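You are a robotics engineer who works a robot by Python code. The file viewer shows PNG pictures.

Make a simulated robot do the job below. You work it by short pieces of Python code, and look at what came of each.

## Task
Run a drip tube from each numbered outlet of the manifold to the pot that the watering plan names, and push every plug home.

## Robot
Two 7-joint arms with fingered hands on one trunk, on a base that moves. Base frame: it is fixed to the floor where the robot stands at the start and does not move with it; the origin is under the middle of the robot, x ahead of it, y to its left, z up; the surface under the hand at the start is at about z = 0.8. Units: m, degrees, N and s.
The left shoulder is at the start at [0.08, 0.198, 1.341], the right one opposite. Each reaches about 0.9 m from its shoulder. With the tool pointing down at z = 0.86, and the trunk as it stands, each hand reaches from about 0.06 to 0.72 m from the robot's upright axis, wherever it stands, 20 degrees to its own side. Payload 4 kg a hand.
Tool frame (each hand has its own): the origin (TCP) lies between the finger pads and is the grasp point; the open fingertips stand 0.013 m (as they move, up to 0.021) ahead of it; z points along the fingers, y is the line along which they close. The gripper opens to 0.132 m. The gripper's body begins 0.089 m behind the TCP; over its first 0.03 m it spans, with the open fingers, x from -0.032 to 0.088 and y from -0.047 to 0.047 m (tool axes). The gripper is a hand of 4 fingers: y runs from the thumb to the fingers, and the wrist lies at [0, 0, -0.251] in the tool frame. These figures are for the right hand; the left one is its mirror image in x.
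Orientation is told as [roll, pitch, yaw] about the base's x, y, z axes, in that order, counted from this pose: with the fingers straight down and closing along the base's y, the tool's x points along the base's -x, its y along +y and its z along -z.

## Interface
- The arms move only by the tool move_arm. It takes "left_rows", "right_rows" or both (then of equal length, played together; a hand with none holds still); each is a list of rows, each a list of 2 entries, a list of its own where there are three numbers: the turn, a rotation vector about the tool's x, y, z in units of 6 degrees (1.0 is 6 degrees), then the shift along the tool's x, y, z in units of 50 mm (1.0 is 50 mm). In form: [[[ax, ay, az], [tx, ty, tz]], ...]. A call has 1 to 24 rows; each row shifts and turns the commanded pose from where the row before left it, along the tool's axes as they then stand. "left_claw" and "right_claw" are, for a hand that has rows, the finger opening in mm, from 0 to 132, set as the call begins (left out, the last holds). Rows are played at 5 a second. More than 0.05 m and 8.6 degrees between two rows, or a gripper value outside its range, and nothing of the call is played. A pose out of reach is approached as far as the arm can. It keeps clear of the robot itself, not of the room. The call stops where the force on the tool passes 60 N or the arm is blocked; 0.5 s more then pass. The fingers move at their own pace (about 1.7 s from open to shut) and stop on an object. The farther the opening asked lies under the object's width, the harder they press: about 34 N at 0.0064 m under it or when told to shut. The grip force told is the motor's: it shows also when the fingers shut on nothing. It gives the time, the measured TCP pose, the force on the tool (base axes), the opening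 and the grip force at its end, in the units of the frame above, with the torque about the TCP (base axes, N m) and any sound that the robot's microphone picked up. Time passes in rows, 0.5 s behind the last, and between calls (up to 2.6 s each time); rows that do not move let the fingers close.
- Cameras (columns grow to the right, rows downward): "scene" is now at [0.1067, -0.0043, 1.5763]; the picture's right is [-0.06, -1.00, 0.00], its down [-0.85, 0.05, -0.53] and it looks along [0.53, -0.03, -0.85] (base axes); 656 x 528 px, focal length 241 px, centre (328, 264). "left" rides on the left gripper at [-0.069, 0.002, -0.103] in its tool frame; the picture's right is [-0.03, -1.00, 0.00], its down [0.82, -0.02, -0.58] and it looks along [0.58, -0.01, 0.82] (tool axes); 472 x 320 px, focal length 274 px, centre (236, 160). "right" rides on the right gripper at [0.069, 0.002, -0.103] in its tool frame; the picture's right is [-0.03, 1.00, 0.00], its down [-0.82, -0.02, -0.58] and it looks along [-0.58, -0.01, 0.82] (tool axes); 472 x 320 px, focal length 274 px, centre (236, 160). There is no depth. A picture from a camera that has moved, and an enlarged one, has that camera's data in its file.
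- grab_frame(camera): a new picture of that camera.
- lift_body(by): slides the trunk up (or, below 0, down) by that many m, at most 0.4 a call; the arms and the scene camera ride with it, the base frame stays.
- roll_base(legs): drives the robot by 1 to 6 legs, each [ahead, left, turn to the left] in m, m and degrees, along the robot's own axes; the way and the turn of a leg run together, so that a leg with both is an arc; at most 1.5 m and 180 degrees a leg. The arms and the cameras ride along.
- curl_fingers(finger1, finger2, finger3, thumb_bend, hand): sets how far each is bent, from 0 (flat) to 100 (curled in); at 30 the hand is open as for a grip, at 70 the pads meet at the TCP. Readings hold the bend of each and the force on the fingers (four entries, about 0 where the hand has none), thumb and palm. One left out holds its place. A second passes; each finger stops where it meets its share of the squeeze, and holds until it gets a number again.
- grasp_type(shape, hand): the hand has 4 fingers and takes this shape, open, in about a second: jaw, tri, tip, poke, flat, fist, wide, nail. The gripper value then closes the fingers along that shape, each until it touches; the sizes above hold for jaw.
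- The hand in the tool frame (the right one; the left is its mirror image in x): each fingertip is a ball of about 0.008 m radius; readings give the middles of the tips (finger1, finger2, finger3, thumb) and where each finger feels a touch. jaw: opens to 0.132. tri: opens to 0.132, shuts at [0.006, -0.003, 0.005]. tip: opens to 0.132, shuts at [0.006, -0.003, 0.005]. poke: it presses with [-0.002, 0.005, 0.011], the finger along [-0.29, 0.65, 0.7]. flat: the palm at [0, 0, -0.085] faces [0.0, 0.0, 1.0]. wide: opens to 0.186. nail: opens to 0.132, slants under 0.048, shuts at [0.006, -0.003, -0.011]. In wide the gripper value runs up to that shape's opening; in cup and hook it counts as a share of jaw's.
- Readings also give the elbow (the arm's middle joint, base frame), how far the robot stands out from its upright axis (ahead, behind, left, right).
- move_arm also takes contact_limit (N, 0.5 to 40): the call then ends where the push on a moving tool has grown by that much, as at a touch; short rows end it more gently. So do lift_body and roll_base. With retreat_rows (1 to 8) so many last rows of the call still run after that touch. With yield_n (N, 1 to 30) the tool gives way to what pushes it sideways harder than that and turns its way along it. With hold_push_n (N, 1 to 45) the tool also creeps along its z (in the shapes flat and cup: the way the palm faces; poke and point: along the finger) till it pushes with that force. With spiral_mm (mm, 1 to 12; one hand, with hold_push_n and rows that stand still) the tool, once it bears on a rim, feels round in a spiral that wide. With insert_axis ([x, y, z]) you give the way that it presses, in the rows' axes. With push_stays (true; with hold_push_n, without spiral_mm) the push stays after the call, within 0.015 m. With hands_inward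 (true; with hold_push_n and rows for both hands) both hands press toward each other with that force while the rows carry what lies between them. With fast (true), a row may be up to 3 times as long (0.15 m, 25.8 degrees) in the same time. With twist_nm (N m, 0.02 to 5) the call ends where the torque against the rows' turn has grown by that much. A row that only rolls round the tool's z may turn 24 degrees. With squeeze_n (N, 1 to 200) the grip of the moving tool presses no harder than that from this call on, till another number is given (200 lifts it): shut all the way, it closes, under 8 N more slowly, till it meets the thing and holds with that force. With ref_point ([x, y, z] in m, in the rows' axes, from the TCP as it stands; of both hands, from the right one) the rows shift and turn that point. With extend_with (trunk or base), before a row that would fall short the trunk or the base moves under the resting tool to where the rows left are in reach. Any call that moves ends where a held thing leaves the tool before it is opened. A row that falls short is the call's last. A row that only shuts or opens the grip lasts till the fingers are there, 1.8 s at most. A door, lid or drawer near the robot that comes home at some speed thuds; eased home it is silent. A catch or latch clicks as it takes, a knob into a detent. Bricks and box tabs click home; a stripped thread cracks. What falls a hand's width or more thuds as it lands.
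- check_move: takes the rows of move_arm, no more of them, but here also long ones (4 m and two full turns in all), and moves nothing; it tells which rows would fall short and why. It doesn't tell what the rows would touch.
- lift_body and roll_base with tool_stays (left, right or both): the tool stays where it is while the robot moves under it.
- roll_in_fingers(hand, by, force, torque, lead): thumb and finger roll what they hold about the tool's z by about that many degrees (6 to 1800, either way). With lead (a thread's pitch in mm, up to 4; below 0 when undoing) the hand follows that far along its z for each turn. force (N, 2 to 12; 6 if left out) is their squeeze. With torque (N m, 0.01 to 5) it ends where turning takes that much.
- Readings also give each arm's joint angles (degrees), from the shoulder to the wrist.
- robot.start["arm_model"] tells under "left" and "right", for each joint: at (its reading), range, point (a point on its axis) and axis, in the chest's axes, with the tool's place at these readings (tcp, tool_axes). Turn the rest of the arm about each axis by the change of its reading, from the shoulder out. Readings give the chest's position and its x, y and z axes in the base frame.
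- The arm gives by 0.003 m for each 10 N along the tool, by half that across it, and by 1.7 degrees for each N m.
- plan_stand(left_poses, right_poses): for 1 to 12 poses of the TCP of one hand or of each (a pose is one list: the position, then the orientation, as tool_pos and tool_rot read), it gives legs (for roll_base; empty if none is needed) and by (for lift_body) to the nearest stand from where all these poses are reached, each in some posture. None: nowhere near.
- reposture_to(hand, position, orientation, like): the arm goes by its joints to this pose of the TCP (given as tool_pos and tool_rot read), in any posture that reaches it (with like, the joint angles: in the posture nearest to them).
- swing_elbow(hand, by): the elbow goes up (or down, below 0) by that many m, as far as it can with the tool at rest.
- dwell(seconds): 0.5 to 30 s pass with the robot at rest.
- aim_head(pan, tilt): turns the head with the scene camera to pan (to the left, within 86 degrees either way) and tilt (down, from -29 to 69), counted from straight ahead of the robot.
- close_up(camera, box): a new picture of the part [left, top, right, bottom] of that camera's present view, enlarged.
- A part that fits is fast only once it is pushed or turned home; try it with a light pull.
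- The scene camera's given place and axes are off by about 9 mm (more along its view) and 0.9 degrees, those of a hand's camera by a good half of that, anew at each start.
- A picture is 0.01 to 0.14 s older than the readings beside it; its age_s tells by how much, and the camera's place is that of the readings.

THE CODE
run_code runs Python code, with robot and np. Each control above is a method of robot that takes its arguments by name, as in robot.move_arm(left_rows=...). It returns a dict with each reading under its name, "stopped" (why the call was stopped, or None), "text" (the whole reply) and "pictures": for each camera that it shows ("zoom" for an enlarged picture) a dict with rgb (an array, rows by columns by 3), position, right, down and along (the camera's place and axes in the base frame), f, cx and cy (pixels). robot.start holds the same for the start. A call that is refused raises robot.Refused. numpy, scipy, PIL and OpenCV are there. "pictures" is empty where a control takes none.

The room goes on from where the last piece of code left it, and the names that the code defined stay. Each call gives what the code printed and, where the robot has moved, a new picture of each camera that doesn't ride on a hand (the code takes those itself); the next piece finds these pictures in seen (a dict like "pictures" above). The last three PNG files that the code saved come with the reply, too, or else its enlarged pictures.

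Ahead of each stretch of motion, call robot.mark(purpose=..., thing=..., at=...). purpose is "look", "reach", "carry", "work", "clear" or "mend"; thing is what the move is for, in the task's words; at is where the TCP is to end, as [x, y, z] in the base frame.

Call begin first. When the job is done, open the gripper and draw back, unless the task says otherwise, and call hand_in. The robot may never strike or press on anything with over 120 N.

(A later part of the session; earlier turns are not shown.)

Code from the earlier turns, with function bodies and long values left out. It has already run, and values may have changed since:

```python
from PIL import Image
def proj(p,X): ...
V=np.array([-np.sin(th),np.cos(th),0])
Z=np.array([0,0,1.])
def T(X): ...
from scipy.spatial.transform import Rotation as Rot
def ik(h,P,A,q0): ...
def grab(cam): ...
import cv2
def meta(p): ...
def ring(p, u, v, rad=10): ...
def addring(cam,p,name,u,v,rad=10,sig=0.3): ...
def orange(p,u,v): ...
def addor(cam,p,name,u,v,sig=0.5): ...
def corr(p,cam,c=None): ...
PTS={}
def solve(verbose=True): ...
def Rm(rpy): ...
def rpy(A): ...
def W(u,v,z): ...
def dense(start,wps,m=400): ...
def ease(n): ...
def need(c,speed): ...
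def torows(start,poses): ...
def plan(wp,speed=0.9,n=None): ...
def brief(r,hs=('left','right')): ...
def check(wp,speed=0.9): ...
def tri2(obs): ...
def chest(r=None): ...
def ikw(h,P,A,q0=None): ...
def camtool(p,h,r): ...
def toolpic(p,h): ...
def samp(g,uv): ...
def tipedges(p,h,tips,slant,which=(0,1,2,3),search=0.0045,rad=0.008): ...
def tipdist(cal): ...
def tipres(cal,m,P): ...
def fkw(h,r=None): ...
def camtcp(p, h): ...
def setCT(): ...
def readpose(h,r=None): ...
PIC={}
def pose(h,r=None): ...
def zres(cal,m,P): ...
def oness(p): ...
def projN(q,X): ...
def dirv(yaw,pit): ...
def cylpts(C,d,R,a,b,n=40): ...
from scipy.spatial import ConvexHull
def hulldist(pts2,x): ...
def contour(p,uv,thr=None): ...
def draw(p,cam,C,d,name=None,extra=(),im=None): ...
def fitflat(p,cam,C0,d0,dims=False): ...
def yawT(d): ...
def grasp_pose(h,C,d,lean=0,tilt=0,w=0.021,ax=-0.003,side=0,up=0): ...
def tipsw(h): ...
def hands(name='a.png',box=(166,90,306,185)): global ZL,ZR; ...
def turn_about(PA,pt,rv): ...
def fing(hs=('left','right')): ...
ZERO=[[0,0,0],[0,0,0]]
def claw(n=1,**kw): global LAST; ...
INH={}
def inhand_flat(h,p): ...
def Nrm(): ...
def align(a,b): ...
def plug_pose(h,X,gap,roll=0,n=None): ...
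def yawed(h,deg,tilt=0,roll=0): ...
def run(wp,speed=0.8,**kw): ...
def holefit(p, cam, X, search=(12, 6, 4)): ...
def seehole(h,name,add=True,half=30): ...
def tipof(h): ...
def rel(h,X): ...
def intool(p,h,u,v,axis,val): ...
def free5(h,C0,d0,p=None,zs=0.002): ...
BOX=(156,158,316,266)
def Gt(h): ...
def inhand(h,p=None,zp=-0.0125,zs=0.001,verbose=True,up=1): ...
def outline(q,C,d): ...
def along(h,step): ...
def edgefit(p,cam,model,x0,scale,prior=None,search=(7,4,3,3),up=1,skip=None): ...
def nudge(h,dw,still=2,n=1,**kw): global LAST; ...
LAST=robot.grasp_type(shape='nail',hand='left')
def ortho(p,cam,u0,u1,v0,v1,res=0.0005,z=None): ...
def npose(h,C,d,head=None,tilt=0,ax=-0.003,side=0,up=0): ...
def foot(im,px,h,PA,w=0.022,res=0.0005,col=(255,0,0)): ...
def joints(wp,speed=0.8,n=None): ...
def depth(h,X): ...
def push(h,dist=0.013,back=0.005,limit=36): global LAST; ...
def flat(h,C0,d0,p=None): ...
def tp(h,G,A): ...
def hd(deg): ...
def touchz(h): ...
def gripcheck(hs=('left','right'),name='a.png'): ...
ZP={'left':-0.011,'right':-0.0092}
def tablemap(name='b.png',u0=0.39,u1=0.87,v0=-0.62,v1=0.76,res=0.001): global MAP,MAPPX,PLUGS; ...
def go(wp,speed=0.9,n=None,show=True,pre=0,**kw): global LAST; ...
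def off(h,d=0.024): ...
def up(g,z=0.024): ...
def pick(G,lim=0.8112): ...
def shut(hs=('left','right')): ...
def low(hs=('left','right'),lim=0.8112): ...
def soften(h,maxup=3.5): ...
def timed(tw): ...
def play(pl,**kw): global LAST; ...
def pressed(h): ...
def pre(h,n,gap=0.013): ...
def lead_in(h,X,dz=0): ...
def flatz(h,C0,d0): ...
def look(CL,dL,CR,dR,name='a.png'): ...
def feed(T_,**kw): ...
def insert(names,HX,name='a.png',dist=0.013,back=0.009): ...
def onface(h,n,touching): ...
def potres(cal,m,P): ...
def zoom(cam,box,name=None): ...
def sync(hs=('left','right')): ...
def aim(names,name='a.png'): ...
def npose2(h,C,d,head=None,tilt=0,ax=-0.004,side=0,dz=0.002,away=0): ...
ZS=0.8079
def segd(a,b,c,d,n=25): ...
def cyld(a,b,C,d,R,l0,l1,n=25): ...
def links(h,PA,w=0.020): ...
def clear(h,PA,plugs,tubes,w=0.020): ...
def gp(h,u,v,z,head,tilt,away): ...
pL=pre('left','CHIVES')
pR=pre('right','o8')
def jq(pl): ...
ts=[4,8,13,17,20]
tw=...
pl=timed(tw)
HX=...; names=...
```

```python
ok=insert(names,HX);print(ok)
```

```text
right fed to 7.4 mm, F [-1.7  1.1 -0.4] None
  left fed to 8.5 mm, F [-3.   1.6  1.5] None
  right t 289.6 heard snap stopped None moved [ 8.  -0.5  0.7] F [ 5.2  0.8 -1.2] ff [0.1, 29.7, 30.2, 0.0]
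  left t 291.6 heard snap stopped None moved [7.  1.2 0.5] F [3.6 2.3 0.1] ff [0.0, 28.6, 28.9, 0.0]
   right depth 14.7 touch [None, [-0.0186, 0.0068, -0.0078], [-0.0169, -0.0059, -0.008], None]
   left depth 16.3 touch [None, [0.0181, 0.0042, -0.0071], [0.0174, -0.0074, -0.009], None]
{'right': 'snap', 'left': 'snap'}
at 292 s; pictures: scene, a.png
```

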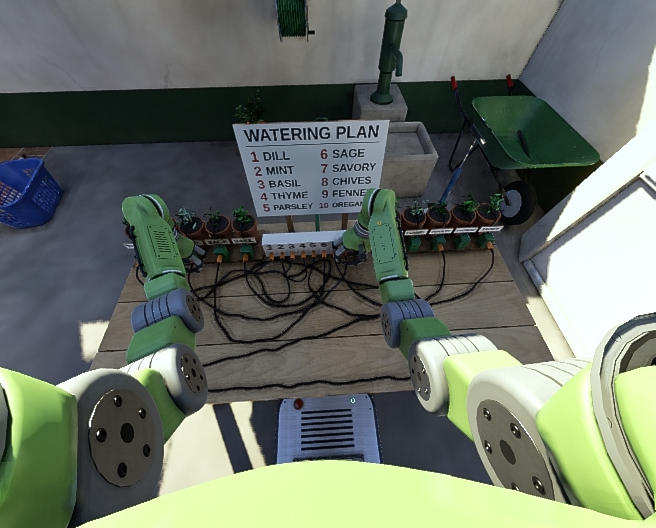

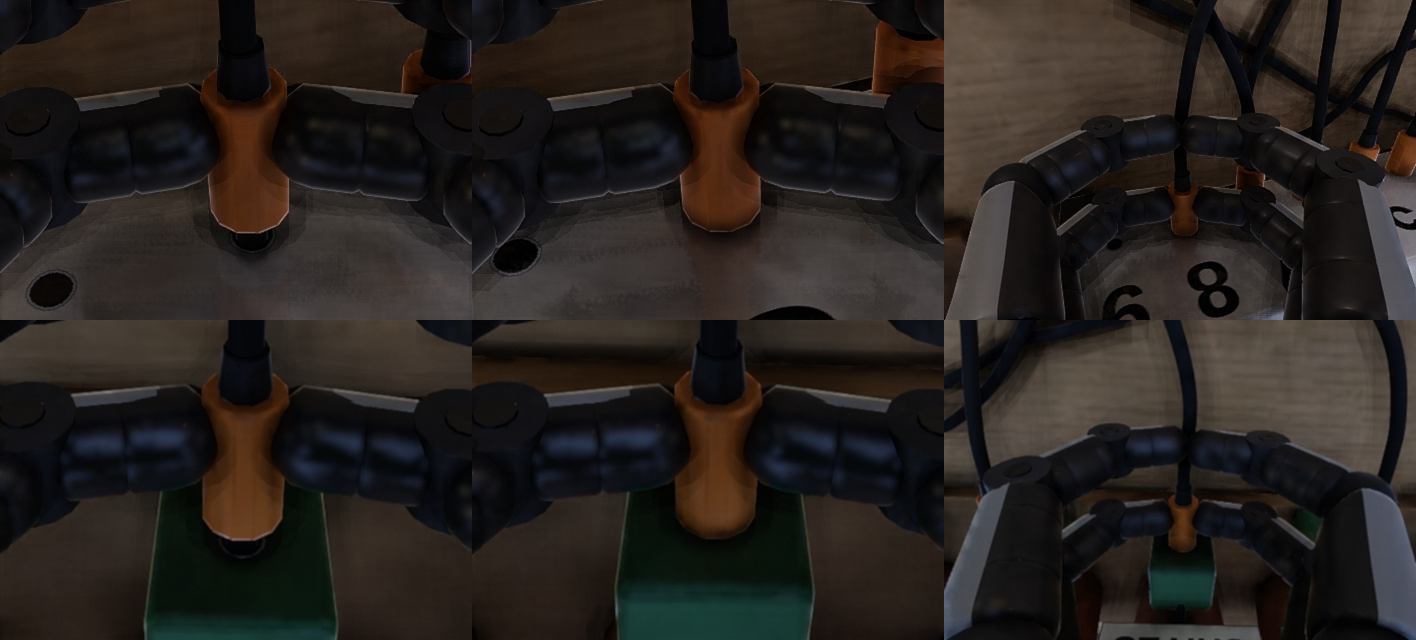

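```python
c,CA=chest();print(T(c),[T(a).round(3) for a in CA])
def ik_at(h,P,A,dv=0,du=0,dz=0,q0=None,yaw=0):
    c,CA=chest();Rz=Rot.from_rotvec(Z*np.radians(yaw)).as_matrix();b=W(0.251,0.068,0)
    c2=b+Rz@(c-b)+W(du,dv,dz);CA2=CA@Rz.T
    return ik(h,CA2@(P-c2),CA2@A,np.array(q0,float))
q7=[-35.6,37.0,13.7,40.9,118.5,132.4,77.2]
for n_ in ('o7','o9','o10'):
    g_=plug_pose('left',PTS[n_],-0.021,18)
    for dv,dz in ((0,0),(0,-0.04),(0,-0.08),(-0.08,0),(-0.12,0),(-0.16,0)):
        q,e=ik_at('left',*g_,dv=dv,dz=dz,q0=q7);print(n_,dv,dz,q.round(),round(e,1))
qs=[35.8,43.0,1.8,48.4,131.3,102.6,23.2]
for n_,ro in (('FENNEL',8),('OREGANO',-5)):
    g_=plug_pose('right',PTS[n_],-0.021,ro)
    for dv,dz in ((0,0),(0,-0.06),(-0.12,0)):
        q,e=ik_at('right',*g_,dv=dv,dz=dz,q0=qs);print(n_,dv,dz,q.round(),round(e,1))
for nm,h,C_,hd_ in (('HL','left',W(0.472,0.494,ZS),98),('JL','left',W(0.426,0.453,ZS),89),('JR','right',W(0.428,-0.305,ZS),-90),('HR','right',W(0.637,-0.249,0.814),-78)):
    g_=npose2(h,C_,hd(hd_))
    for dv,dz in ((0,0),(0,-0.06),(-0.12,0)):
        q,e=ik_at(h,*g_,dv=dv,dz=dz,q0=[30,-36,28,112,122,139,80] if h=='left' else [47,-28,27,107,130,135,86]);print(nm,dv,dz,q.round(),round(e,1))
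```

```text
[0.2551 0.0702 1.3168] [array([ 1.   , -0.003, -0.004]), array([ 0.003,  1.   , -0.002]), array([0.004, 0.002, 1.   ])]
o7 0 0 [-34.  51.   3.  32. 124. 123.  83.] 0.0
o7 0 -0.04 [-34.  46.  13.  34. 117. 135.  74.] 0.0
o7 0 -0.08 [-34.  42.  26.  29. 111. 142.  67.] 0.0
o7 -0.08 0 [-27.  29.  26.  37. 118. 131.  69.] 0.0
o7 -0.12 0 [-23.  22.  35.  36. 117. 131.  65.] 0.0
o7 -0.16 0 [-19.  17.  41.  36. 117. 130.  62.] 0.0
o9 0 0 [-39.  70. -12.  19. 135. 107.  98.] 21.1
o9 0 -0.04 [-39.  73. -12.  19. 131. 114.  94.] 11.2
o9 0 -0.08 [-39.  76. -12.  19. 128. 120.  90.] 3.0
o9 -0.08 0 [-33.  49.   5.  34. 123. 125.  80.] 0.0
o9 -0.12 0 [-30.  37.  17.  37. 119. 130.  73.] 0.0
o9 -0.16 0 [-26.  28.  28.  36. 118. 131.  68.] 0.0
o10 0 0 [-42.  70. -12.  19. 136. 106. 101.] 38.3
o10 0 -0.04 [-42.  73. -12.  19. 133. 112.  98.] 28.6
o10 0 -0.08 [-42.  77. -12.  19. 129. 118.  94.] 20.7
o10 -0.08 0 [-36.  69. -12.  19. 133. 109.  95.] 1.8
o10 -0.12 0 [-33.  47.   6.  35. 123. 126.  80.] 0.0
o10 -0.16 0 [-30.  36.  18.  37. 119. 130.  72.] 0.0
FENNEL 0 0 [ 20.  21.  32.  45. 139. 131.  24.] 0.0
FENNEL 0 -0.06 [ 20.  16.  51.  35. 134. 139.  20.] 0.0
FENNEL -0.12 0 [  7.  11.  41.  48. 140. 131.  38.] 0.0
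OREGANO 0 0 [ 31.  43.   7.  41. 136. 114.  22.] 0.0
OREGANO 0 -0.06 [ 31.  39.  20.  42. 129. 127.  14.] 0.0
OREGANO -0.12 0 [ 20.  21.  31.  46. 131. 124.  27.] 0.0
HL 0 0 [ 56. -29.  26. 109. 130. 135.  82.] 0.0
HL 0 -0.06 [ 56. -42.  51. 102. 122. 145.  74.] 0.0
HL -0.12 0 [ 67. -18.  42.  79. 134. 129.  75.] 0.0
JL 0 0 [ 61. -38.  21. 121. 133. 131.  71.] 0.0
JL 0 -0.06 [ 61. -47.  39. 120. 122. 146.  60.] 0.0
JL -0.12 0 [ 72. -25.  35.  95. 131. 133.  58.] 0.0
JR 0 0 [ 58. -38.  20. 122. 133. 130.  75.] 0.0
JR 0 -0.06 [ 58. -47.  38. 121. 122. 146.  63.] 0.0
JR -0.12 0 [ 20. -51.  13. 134. 141. 117. 120.] 0.0
HR 0 0 [ 18. -23.  37.  91. 130. 134. 100.] 0.0
HR 0 -0.06 [ 18. -31.  57.  86. 122. 145.  92.] 0.0
HR -0.12 0 [ -4. -21.  30.  99. 128. 137. 120.] 0.0
at 292 s; pictures: none, as the robot has not moved
```

```python
CL,dL=W(0.472,0.4935,ZS),hd(99)
CR,dR=W(0.6378,-0.246,0.814),hd(-78)
gL=npose2('left',CL,dL,head=97,tilt=0)
gR=npose2('right',CR,dR,head=-78,tilt=-2)
SH=0.125
sh=lambda g:(g[0]+SH*V,g[1])
wp={'left':[off('left'),(W(0.745,0.50,0.882),yawed('left',12,3,0)),(W(0.60,0.56,0.868),yawed('left',58,5,0)),sh(up(gL,0.026))],
    'right':[off('right'),(W(0.755,-0.035,0.882),yawed('right',-10,3,14)),(W(0.68,-0.075,0.866),yawed('right',-50,2,6)),sh(up(gR,0.027))]}
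Q=joints(wp,0.85)
print(Q['left'][-1].round(),Q['right'][-1].round(),{k:LAST[k] for k in LAST if 'stand' in k or 'base' in k})
robot.mark(purpose='reach',thing='the two plugs of the drip tube for outlet 9',at=list(map(float,up(gR,0.027)[0])))
r=run(wp,0.8,pre=1,left_claw=20,right_claw=20)
if r and not r['stopped']:
    LAST=robot.roll_base(legs=[[0,-SH,0]]);sync()
    print(LAST['stopped'],T(chest()[0]),[T(a).round(3) for a in chest()[1]],T(pose('left')[0]),T(pose('right')[0]),T(up(gL,0.026)[0]),T(up(gR,0.027)[0]))
    imL,pxL=ortho(PIC['left'],'left',0.40,0.55,0.40,0.57,res=0.0003,z=ZS)
    imR,pxR=ortho(PIC['right'],'right',0.565,0.715,-0.33,-0.14,res=0.0003,z=0.812)
    hh=min(len(imL),len(imR));Image.fromarray(np.hstack([imL[:hh],imR[:hh]])).save('c.png')
    Image.fromarray(np.hstack([PIC['left']['rgb'],PIC['right']['rgb']])).save('a.png')
    tablemap()
```

```text
left 16 rows; max err 0.0 min q [ 25. -23.  24.  42. 131. 129.  19.] max q [ 67.  25.  62.  73. 135. 133.  72.] max step [ 4. 12. 14.  9.  1.  1.  4.]
  right 16 rows; max err 0.0 min q [ -8. -29.   5.  60. 128. 134.  47.] max q [ -3.  24.  52.  92. 147. 141. 118.] max step [ 1. 10. 24. 14.  2.  3.  6.]
[ 67. -23.  54.  73. 132. 131.  72.] [ -4. -28.  45.  92. 128. 141. 118.] {'stands out': [0.629, 0.275, 0.489, 0.275]}
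t 296.3 stopped None chest z 1.3175 heard None
   at left [0.4703 0.5961 0.8284] err [-4.6 -0.5  3.5] 0.4 rows 17 F [0.1 0.1 0.7]
   at right [ 0.6312 -0.0997  0.8319] err [-1.9 -0.5 -0.7] 0.2 rows 17 F [0.4 0.1 0.2]
None [ 0.2511 -0.0588  1.3166] [array([ 1.   , -0.   , -0.001]), array([ 0.,  1., -0.]), array([0.001, 0.   , 1.   ])] [0.4714 0.4675 0.8298] [ 0.6322 -0.2283  0.8307] [0.4748 0.4717 0.8249] [ 0.6331 -0.2241  0.8326]
[]
at 298 s; pictures: scene, c.png, a.png, b.png
```

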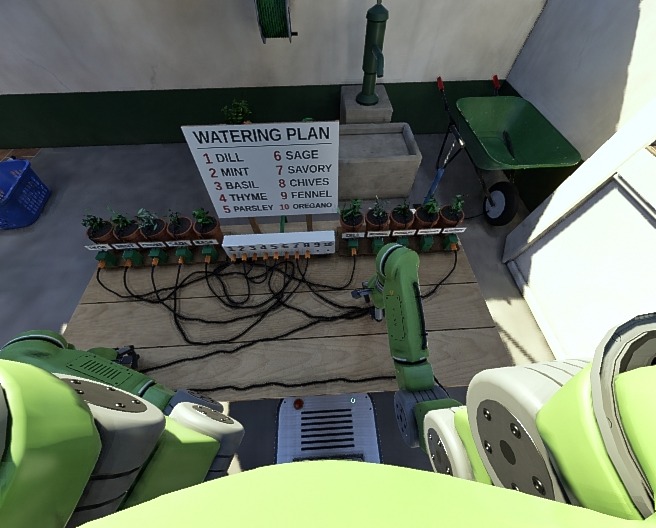

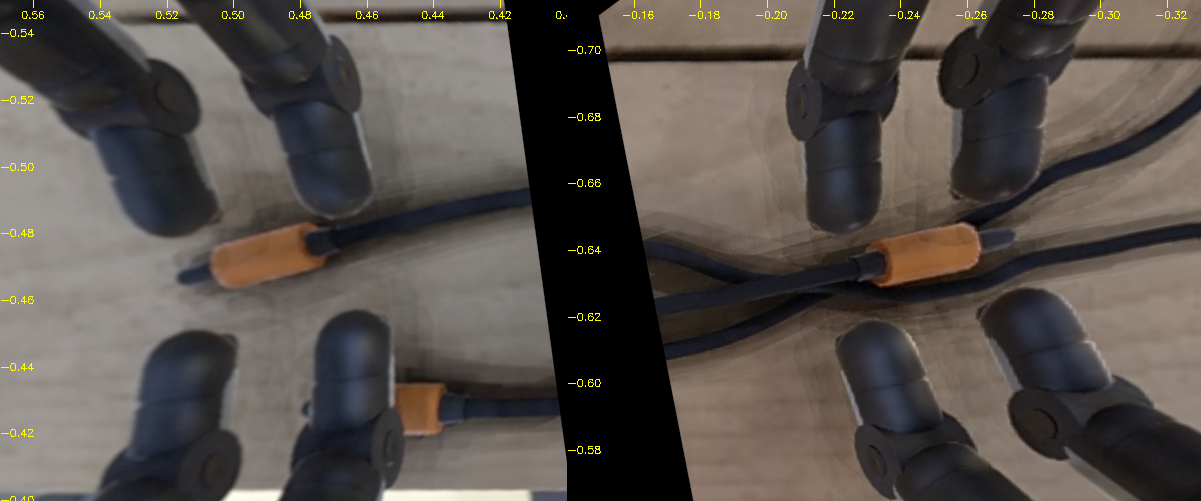

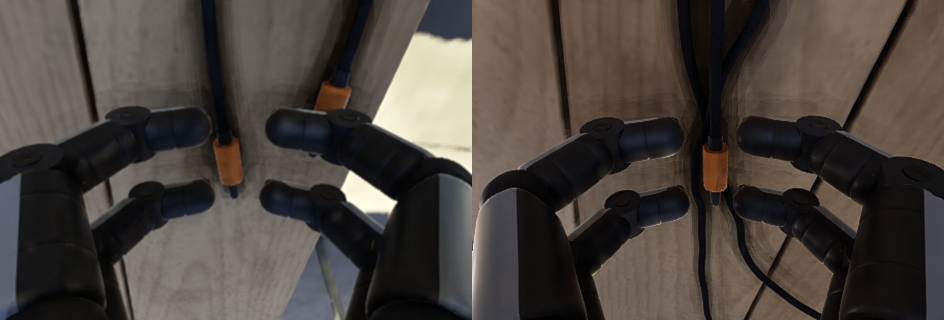

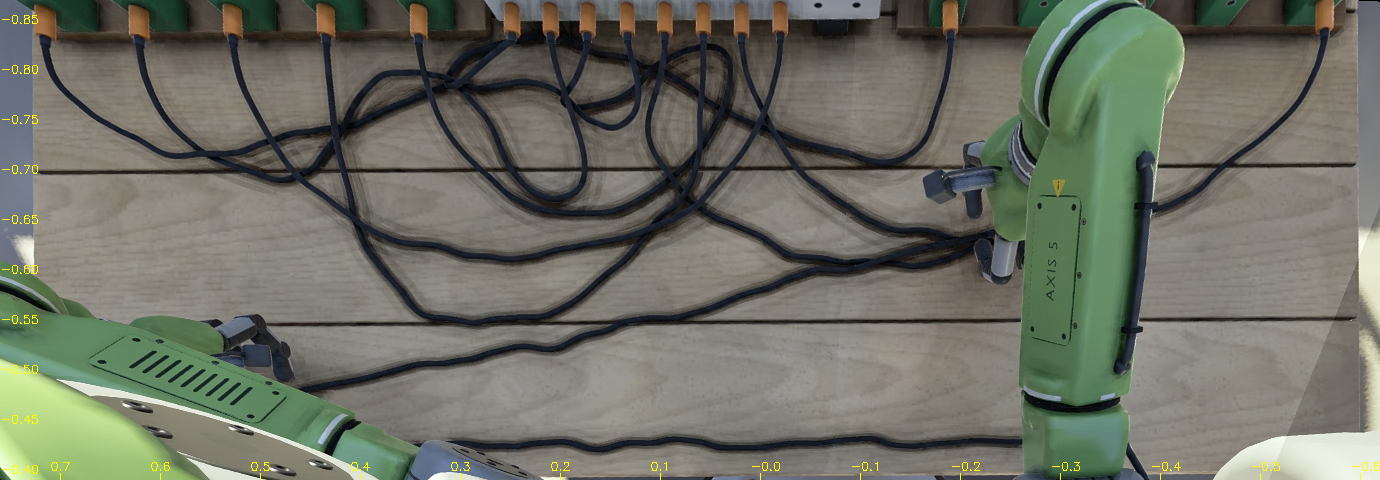

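```python
CL,dL,im1=flatz('left',W(0.4735,0.4895,ZS),hd(103))
C0=W(0.6385,-0.2465,0.8135);uv=proj(corr(PIC['right'],'right'),C0);p=zoom('right',[uv[0]-75,uv[1]-46,uv[0]+75,uv[1]+56])
for zs_ in (0.0005,0.004):
    x,e,im2=edgefit(p,'right',lambda x:(x[:3],dirv(x[3],x[4])),np.r_[C0,np.arctan2(hd(-78)[1],hd(-78)[0]),0],[1e-3,1e-3,1e-3,0.02,0.02],prior=lambda x:np.r_[(x[2]-0.8135)/zs_,x[4]/0.15],search=(8,6,4,3,3))
    CR,dR=x[:3],dirv(x[3],x[4]);print(T(CR),yawT(dR),np.degrees(x[4]),e)
p2=zoom('right',(170,60,320,260))
Image.fromarray(np.hstack([im1,im2,(255*(p2['rgb']/255.)**0.6).astype(np.uint8)])).save('a.png')
```

```text
plug left [0.4735 0.4885 0.8079] 104.8 (148, 55, 0.21)
[ 0.6383 -0.2444  0.8139] -77.90741703300607 -1.9031249031599016 (153, 53, 0.24)
[ 0.6382 -0.2443  0.8141] -77.90069068165644 -2.0167422158340984 (153, 53, 0.26)
at 298 s; pictures: a.png
```

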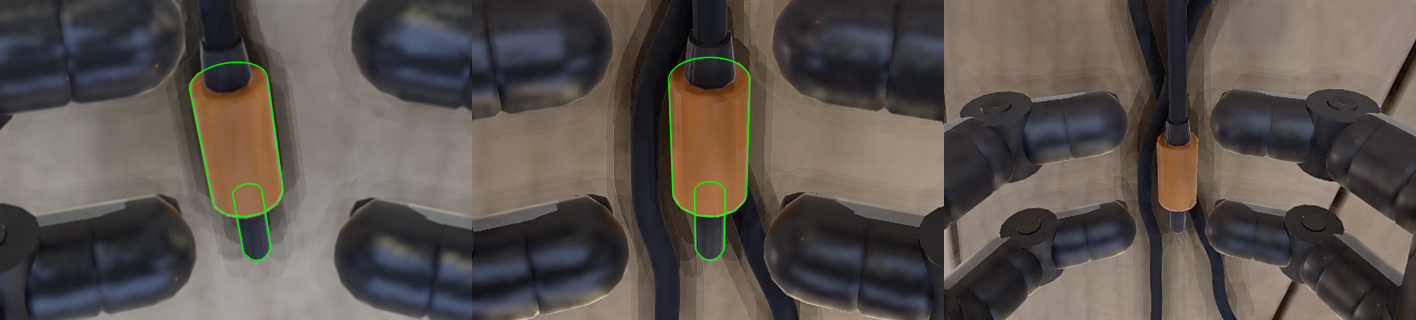

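```python
gL=npose2('left',CL,dL,head=102,tilt=-1,away=2,dz=0.0024)
gR=npose2('right',CR,dR,head=-78,tilt=-4,dz=0.0022)
robot.mark(purpose='reach',thing='the two plugs of the drip tube for outlet 9',at=list(map(float,gR[0])))
r=run({'left':[up(gL,0.014),gL],'right':[up(gR,0.013),gR]},n=5)
fing()
def shut2(zs):
    claw(n=3,squeeze_n=32,**{h:0 for h in zs});ims=[]
    for h,z0 in zs.items():
        P,A=pose(h);ZP[h]=float(np.clip(-0.011+(P+A@Gt(h))[2]-z0,-0.0135,-0.007))
        tz=touchz(h);print(' ',h,'ff',LAST[h+'_finger forces'][:4],'touch z',tz,'table z',round(ZP[h],4),'tips',LAST[h+'_fingertips'])
        if tz is not None: ZP[h]=0.5*(ZP[h]+tz)
        ims.append(np.vstack([PIC[h]['rgb'],inhand(h,zp=ZP[h])]));ZP[h]=float(INH[h][0][2])
    Image.fromarray(np.hstack(ims)).save('a.png')
if low(('left',),lim=0.8120) and low(('right',),lim=0.8180): shut2({'left':ZS,'right':0.814})
else: hands(box=BOX)
```

```text
t 300.3 stopped None chest z 1.3164 heard None
   at left [0.478  0.4673 0.7984] err [ 0.1  0.5 -1.2] 0.2 rows 5 F [-0.   0.1 -0.3]
   at right [ 0.6331 -0.2213  0.8071] err [-0.4  0.7  0.4] 0.4 rows 5 F [-0.3 -0.2  1.5]
  left w 0.0212 g 0.1 ff [0.1, 0.0, 0.1, 0.1, 0.0, 0.0] tips [[-0.0178, 0.0178, -0.0113], [0.0174, 0.0176, -0.0119], [0.0181, -0.018, -0.011], [-0.0182, -0.0177, -0.0114]] touch None
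  right w 0.0209 g 0.0 ff [0.0, 0.0, 0.1, 0.0, 0.0, 0.0] tips [[0.0182, 0.018, -0.0114], [-0.0178, 0.0184, -0.0114], [-0.0178, -0.0183, -0.0111], [0.0195, -0.0178, -0.0112]] touch None
  tips z {'left': array([0.8094, 0.8097])} [None]
  tips z {'right': array([0.8174, 0.817 ])} [None]
  left ff [0.0, 28.0, 27.3, 0.1] touch z -0.01075 table z -0.0099 tips [[-0.0173, 0.0076, -0.0101], [0.0177, 0.0125, -0.0134], [0.0179, -0.0114, -0.0133], [-0.0185, -0.0078, -0.01]]
  left in hand: ahead,y,z mm [ 21.3   0.3 -11.5] yaw,nose-down deg [-1.1 -4.4] (137, 60, 0.51)
  right ff [0.1, 27.4, 29.5, 0.0] touch z -0.0069 table z -0.007 tips [[0.0172, 0.0068, -0.0111], [-0.0179, 0.0133, -0.0123], [-0.0178, -0.009, -0.0108], [0.018, -0.0083, -0.0099]]
  right in hand: ahead,y,z mm [24.3  2.9 -9.1] yaw,nose-down deg [ 2.2 -3. ] (120, 30, 0.39)
at 304 s; pictures: scene, a.png
```

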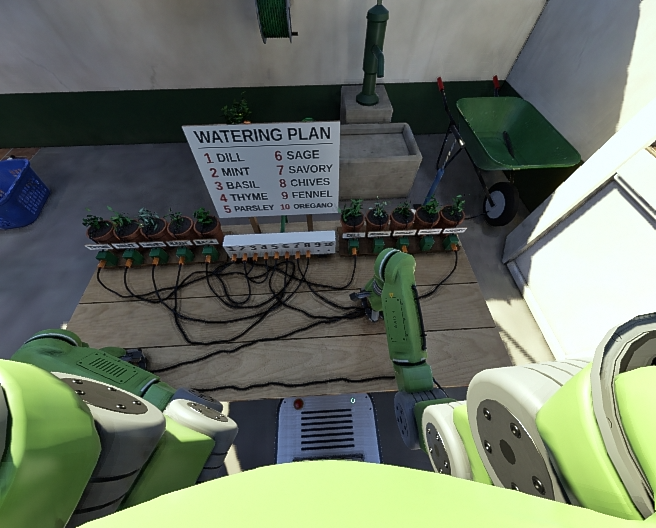

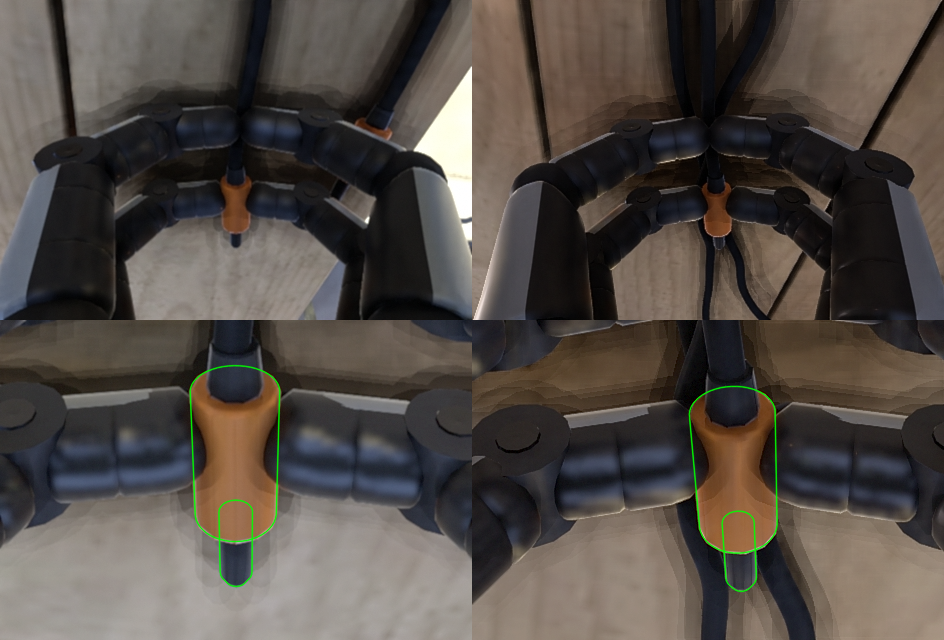

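```python
soften('left');soften('right')
ROLL={'left':18,'right':12}
pL=pre('left','o9');pR=pre('right','FENNEL')
tw={'left':[(4,(W(0.498,0.44,0.858),yawed('left',92,5,1))),(9,(W(0.58,0.28,0.912),yawed('left',66,8,5))),(14,(W(0.67,0.09,0.912),yawed('left',38,5,11))),(19,(W(0.745,-0.042,0.862),yawed('left',9,-1,17))),(22,pL)],
    'right':[(4,(W(0.643,-0.233,0.860),yawed('right',-71,1,0))),(9,(W(0.685,-0.285,0.902),yawed('right',-48,3,3))),(14,(W(0.725,-0.29,0.893),yawed('right',-24,2,7))),(19,(W(0.758,-0.274,0.853),yawed('right',-5,-2,11))),(22,pR)]}
pl=timed(tw)
if pl: jq(pl)
for h in ('left','right'):
    print(h,'wrist',T(pl[1][h][-1][0]+pl[1][h][-1][1]@[0,0,-0.251]))
```

```text
left 22 rows, max shift 0.89 max turn 6.3 ik err 0.0 J5,J6 max [131. 154.]
  right 22 rows, max shift 0.39 max turn 5.3 ik err 0.0 J5,J6 max [143. 143.]
  hands apart 0.217 0.705
  every row is in reach
left J6 [130. 131. 133. 135. 138. 141. 145. 148. 150. 151. 153. 154. 155. 154. 152. 147. 142. 139. 137. 135. 133. 132.] end [-31.  23.  34.  35. 118. 132.  70.]
right J6 [140. 140. 141. 142. 143. 143. 144. 143. 143. 141. 140. 139. 139. 138. 137. 136. 135. 134. 133. 133. 133. 133.] end [  9.   0.  49.  51. 143. 133.  37.]
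left wrist [ 0.788  -0.1333  1.0785]
right wrist [ 0.7838 -0.3248  1.0873]
at 304 s; pictures: scene
```

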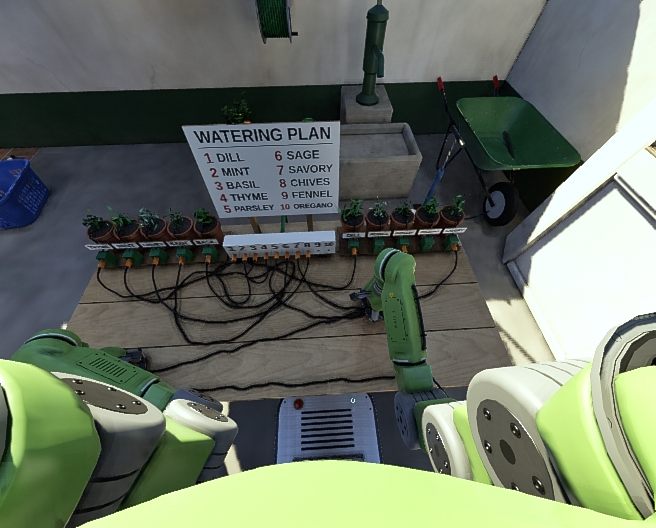

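```python
tw['left']=[(4,(W(0.498,0.44,0.856),yawed('left',92,5,0))),(9,(W(0.585,0.28,0.893),yawed('left',66,8,0))),(14,(W(0.68,0.09,0.888),yawed('left',38,8,7))),(19,(W(0.747,-0.042,0.860),yawed('left',9,0,16))),(22,pL)]
pl=timed(tw)
if pl:
    jq(pl)
    robot.mark(purpose='carry',thing='drip tube to outlet 9 and the FENNEL socket',at=list(map(float,pL[0])))
    r=play(pl)
    names={'left':'o9','right':'FENNEL'}
    HX=aim(names)
    tablemap()
```

```text
left 22 rows, max shift 0.9 max turn 6.5 ik err 0.0 J5,J6 max [131. 143.]
  right 22 rows, max shift 0.39 max turn 5.3 ik err 0.0 J5,J6 max [143. 143.]
  hands apart 0.217 0.705
  every row is in reach
left J6 [130. 131. 133. 134. 137. 139. 141. 143. 143. 143. 143. 143. 143. 143. 141. 139. 137. 135. 135. 134. 133. 132.] end [-31.  23.  34.  35. 118. 132.  70.]
right J6 [140. 140. 141. 142. 143. 143. 144. 143. 143. 141. 140. 139. 139. 138. 137. 136. 135. 134. 133. 133. 133. 133.] end [  9.   0.  49.  51. 143. 133.  37.]
t 309.8 stopped None chest z 1.318 heard None
   at left [ 0.7708 -0.0585  0.8405] err [-1.5 -2.6  0.2] F [ 0.8  0.  -1. ] q [-31.1, 28.5, 15.2, 54.4, 110.3, 141.8, 61.6]
   at right [ 0.7691 -0.274   0.8404] err [-1.4 -1.5 -1.8] F [-0.2 -0.1 -0.7] q [8.6, 6.5, 32.1, 66.7, 137.3, 141.3, 32.0]
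  left ff [0.1, 28.4, 27.8, 0.0] touch z -0.01095
  left in hand: ahead,y,z mm [ 21.6   0.4 -11.2] yaw,nose-down deg [-0.9 -2.9] (128, 54, 0.48)
  hole o9 offset left,up, radius mm [ 0.5  -0.15  3.5 ] 40 0.24
  tip in, left, up mm [-14.1  -3.2  -0.7] yaw,up deg [-0.4 -0.5]
  right ff [0.1, 29.8, 30.9, 0.1] touch z -0.00785
  right in hand: ahead,y,z mm [24.4  3.  -8.9] yaw,nose-down deg [ 2.  -2.4] (114, 50, 0.43)
  hole FENNEL offset left,up, radius mm [-0.31 -0.06  3.54] 40 0.25
  tip in, left, up mm [-14.3  -1.3  -2.2] yaw,up deg [-0.2 -0.7]
[(0.4287, -0.3058, 90.0, 356.0)]
at 310 s; pictures: scene, a.png, b.png
```

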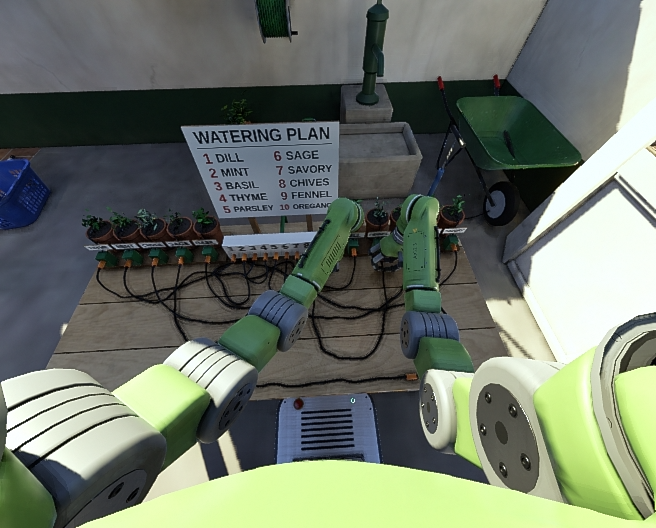

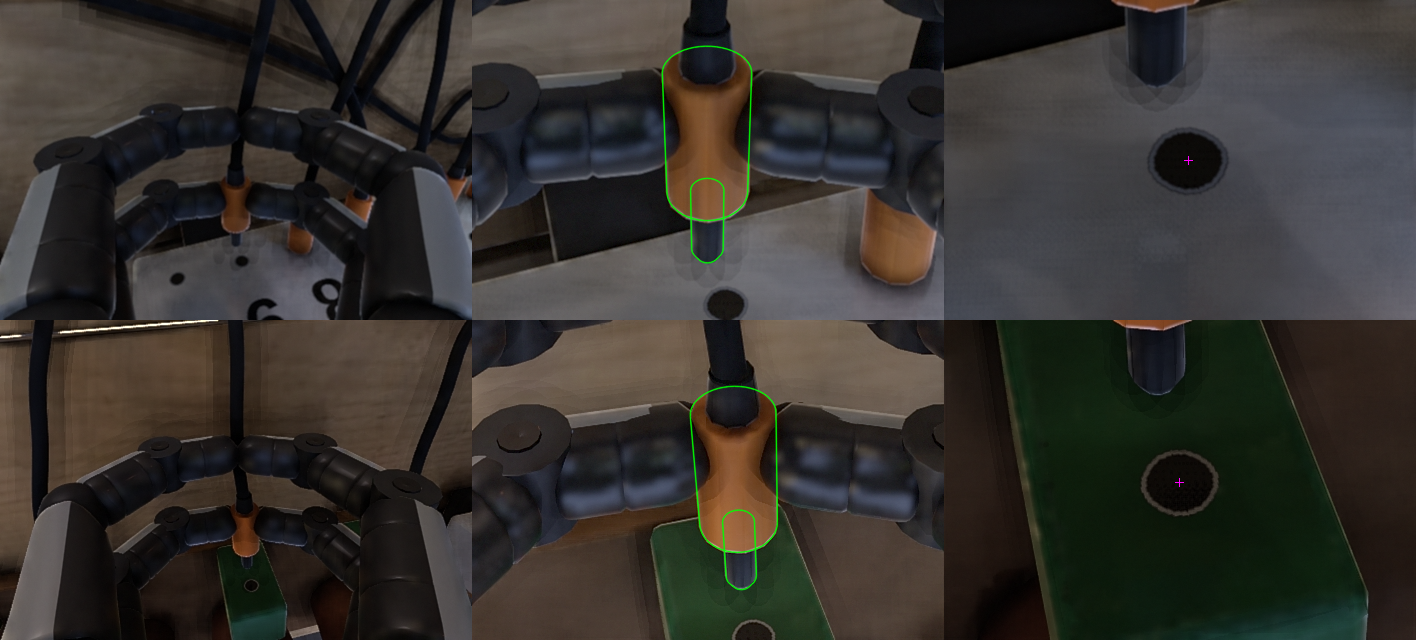

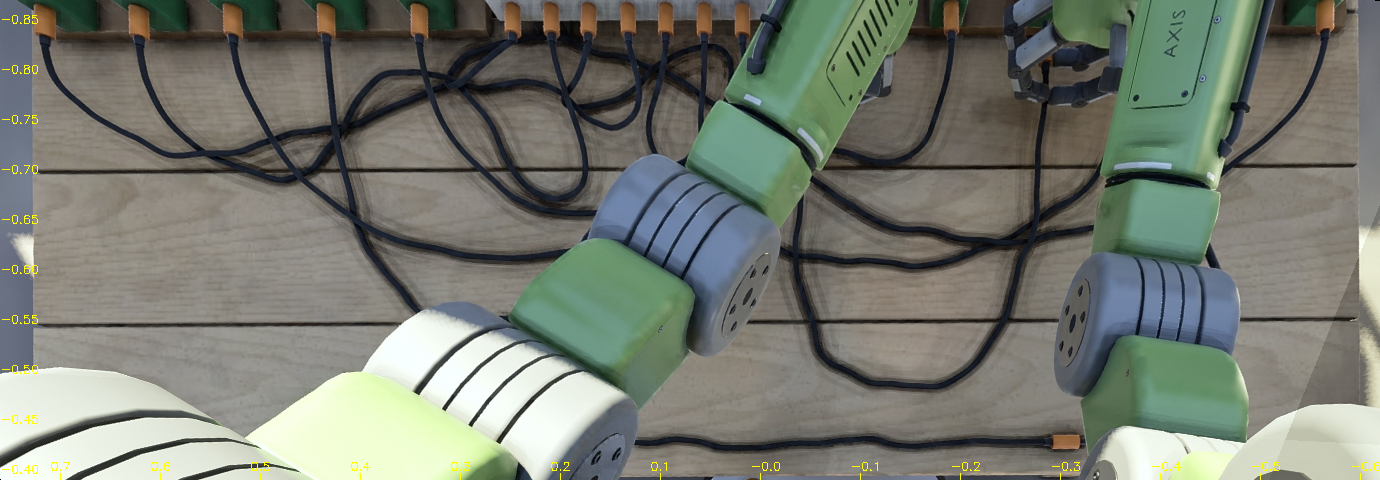

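```python
ok=insert(names,HX);print(ok)
```

```text
left fed to -0.4 mm, F [-0.8 -0.   0.2] stopped in row 6 (right hand): the force
  right fed to 0.7 mm, F [-1.   0.6  0.2] stopped in row 6 (right hand): the force
   left did not enter
   right did not enter
   left depth -0.4 touch [None, [0.0177, 0.007, -0.0106], [0.0173, -0.0062, -0.0109], None]
   right depth 0.7 touch [None, [-0.0174, 0.0083, -0.0082], [-0.0172, -0.0044, -0.0081], None]
{'left': None, 'right': None}
at 312 s; pictures: scene, a.png
```

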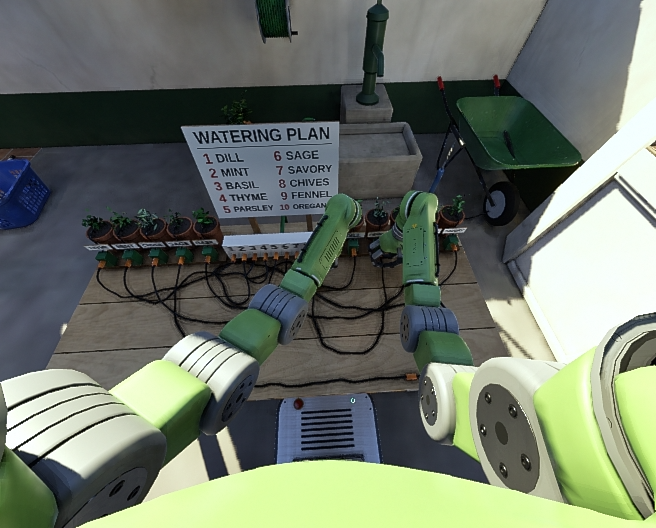

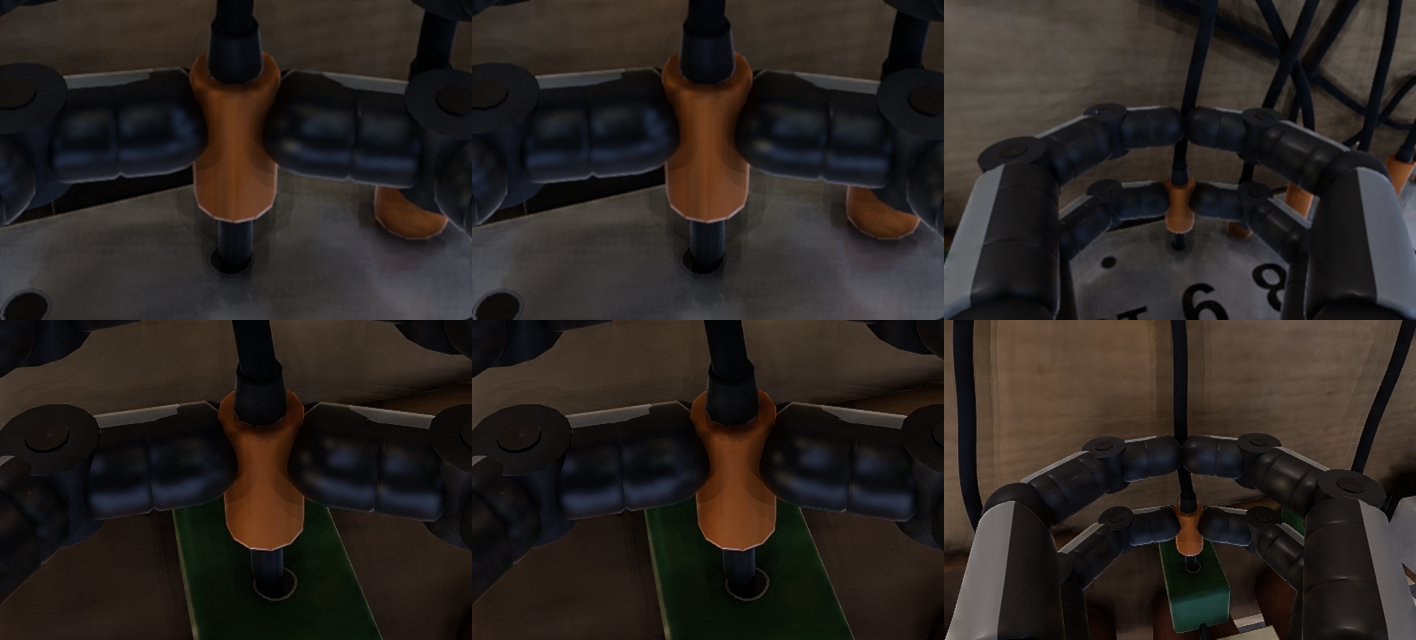

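```python
ims=[]
for h in ('left','right'):
    X,im=onface(h,names[h],True);print(h,None if X is None else (T(X-HX[h])*1000).round(1));rel(h,HX[h])
    t_,d_=tipof(h);uv=proj(corr(PIC[h],h),t_);p=zoom(h,[uv[0]-24,uv[1]-18,uv[0]+24,uv[1]+14])
    i2=(255*(p['rgb']/255.)**0.55).astype(np.uint8)
    ims.append(np.hstack([im,i2]))
    globals()['X_'+h]=X
Image.fromarray(np.vstack(ims)).save('a.png')
```

```text
left in hand: ahead,y,z mm [23.3  0.4 -9.2] yaw,nose-down deg [ -0.6 -10.2] (131, 54, 0.76)
  hole o9 offset left,up, radius mm [ 0.69 -0.28  3.66] 30 0.36
  tip in, left, up mm [0.4 0.  1.7] yaw,up deg [-2.5  6.7]
left [ 0.5  0.3 -0.5]
  tip in, left, up mm [0.9 0.3 1.2] yaw,up deg [-2.5  6.7]
  right in hand: ahead,y,z mm [26.3  3.  -6.3] yaw,nose-down deg [ 1.9 -8.3] (121, 34, 0.62)
  hole FENNEL offset left,up, radius mm [-0.6  -0.6   3.55] 29 0.21
  tip in, left, up mm [ 0.4 -1.3  0.6] yaw,up deg [-1.7  5.6]
right [ 2.   0.  -2.1]
  tip in, left, up mm [ 2.4 -1.3 -1.5] yaw,up deg [-1.7  5.6]
at 312 s; pictures: a.png
```

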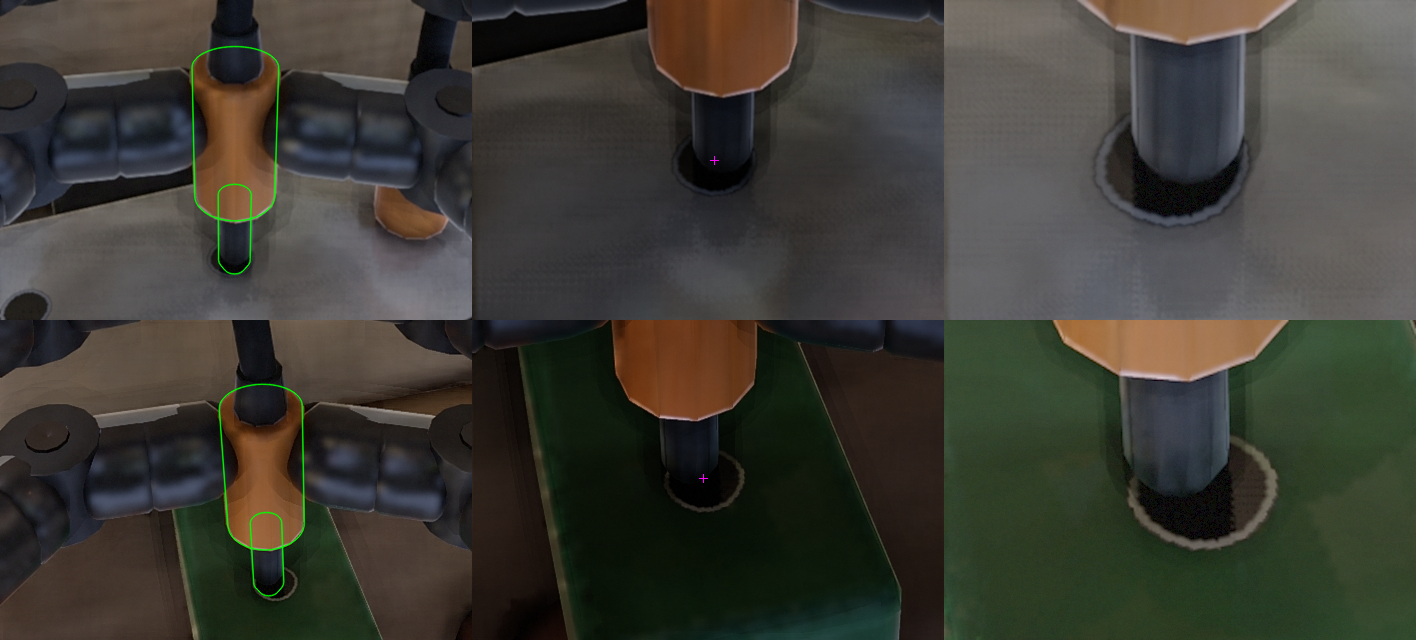

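```python
def mk(h,a,y,z,yaw,pit):
    sg=-1. if h=='right' else 1.;yaw,pit=np.radians([yaw,pit])
    return np.array([sg*a,y,z])/1000,np.array([sg*np.cos(yaw)*np.cos(pit),np.sin(yaw)*np.cos(pit),np.sin(pit)])
INH['left']=mk('left',21.6,0.4,-11.2,-0.9,-2.9);INH['right']=mk('right',24.4,3.0,-8.9,2.0,-2.4)
ims=[]
for h in ('left','right'):
    rel(h,HX[h])
    X,i2=seehole(h,names[h],add=False)
    o=corr(PIC[h],h)['position'];w=(X-o)/np.linalg.norm(X-o);X=o+w*((PTS[names[h]]-o)@w);rel(h,X);globals()['X_'+h]=X
    t_,d_=tipof(h);uv=proj(corr(PIC[h],h),t_);p=zoom(h,[uv[0]-48,uv[1]-50,uv[0]+48,uv[1]+15])
    P,A=pose(h);C,d=INH[h];q=corr(p,h);im=(255*(p['rgb']/255.)**0.55).astype(np.uint8)
    for pts in outline(q,P+A@C,A@d):
        try: cv2.polylines(im,[np.array(pts)[ConvexHull(pts).vertices].round().astype(np.int32)],True,(0,255,0),1)
        except Exception as e: print(e)
    ims.append(im)
Image.fromarray(np.hstack(ims)).save('a.png')
```

```text
tip in, left, up mm [-0.5  0.9 -0.2] yaw,up deg [-0.  -0.1]
  hole o9 offset left,up, radius mm [ 0.71 -0.29  3.68] 29 0.31
  tip in, left, up mm [-0.4  0.7 -0.1] yaw,up deg [-0.  -0.1]
  tip in, left, up mm [ 0.7 -1.2 -1.7] yaw,up deg [-0.3 -0.2]
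  hole FENNEL offset left,up, radius mm [-0.6  -0.6   3.55] 29 0.24
  tip in, left, up mm [ 0.9 -0.8 -1.3] yaw,up deg [-0.3 -0.2]
at 312 s; pictures: a.png
```

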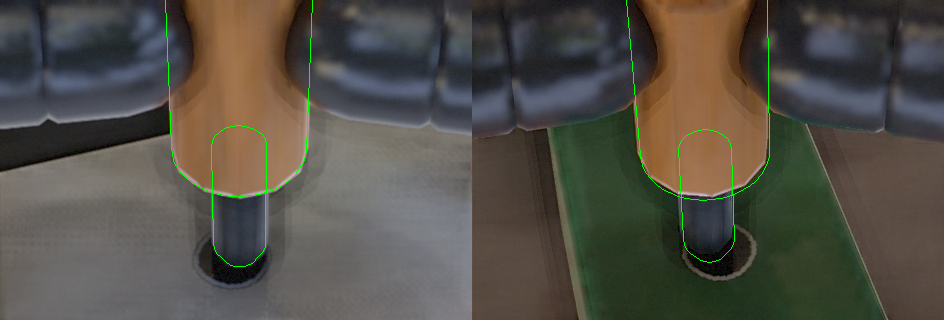

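```python
N=Nrm();Lf=np.cross(Z,N)
def refeed(shifts,back={}):
    wp={}
    for h,(dl,dz) in shifts.items():
        P,A=pose(h);d0=depth(h,HX[h]);s=dl*Lf+dz*Z
        wp[h]=[(P+s+N*(-0.002-d0),A),(P+s+N*(0.0095-d0),A)]
    rows={}
    for h in wp:
        P,A=pose(h);a=A.T@(wp[h][0][0]-P)/0.05;b=A.T@(wp[h][1][0]-wp[h][0][0])/0.05/6
        rows[h+'_rows']=[[[0,0,0],list(map(float,a))],ZERO]+[[[0,0,0],list(map(float,b))]]*6
    global LAST
    LAST=robot.move_arm(**rows,contact_limit=7);sync()
    for h in wp: print(' ',h,'fed to',round(depth(h,HX[h])*1000,1),'F',T(np.array(LAST[h+'_contact_force'])).round(1),LAST['stopped']);rel(h,HX[h])
def finish(names,dist=0.013,back=0.009,name='a.png'):
    ims={h:[zoom(h,BOX)['rgb']] for h in names};ok={};dep={h:depth(h,HX[h]) for h in names}
    for h in names:
        if dep[h]>0.0055: ok[h]=push(h,dist+min(0.002,max(0,0.009-dep[h])),back)
        else: ok[h]=None;print('  ',h,'did not enter')
    for h in names:
        print('  ',h,'depth',round(depth(h,HX[h])*1000,1),'touch',LAST.get(h+'_touch'));ims[h]+=[zoom(h,BOX)['rgb'],PIC[h]['rgb']]
    Image.fromarray(np.vstack([np.hstack(v) for v in ims.values()])).save(name);return ok
robot.mark(purpose='work',thing='plugs into outlet 9 and the FENNEL socket',at=list(map(float,plug_pose('left',HX['left'],-0.0156,18)[0])))
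refeed({'left':(-0.0008,0.0002),'right':(0.0011,0.0018)})
ok=finish(names);print(ok)
```

```text
left fed to 10.0 F [-2.8  0.4  1.7] None
  tip in, left, up mm [10.  -0.5 -0.2] yaw,up deg [0.1 0. ]
  right fed to 7.1 F [-2.7 -1.7 -1.8] None
  tip in, left, up mm [7.1 1.  2. ] yaw,up deg [-0.  -0.2]
  left t 316.1 heard snap stopped None moved [6.1 1.2 1.5] F [ 0.9 -2.5  0. ] ff [0.0, 30.2, 28.1, 0.0]
  right t 318.2 heard snap stopped None moved [ 6.9 -0.5 -1.2] F [-0.9 -1.4 -3.9] ff [0.1, 30.2, 33.0, 0.1]
   left depth 14.8 touch [None, [0.0183, 0.0074, -0.0097], [0.0182, -0.0062, -0.0097], None]
   right depth 16.3 touch [None, [-0.019, 0.009, -0.0066], [-0.0168, -0.0037, -0.0074], None]
{'left': 'snap', 'right': 'snap'}
at 318 s; pictures: scene, a.png
```

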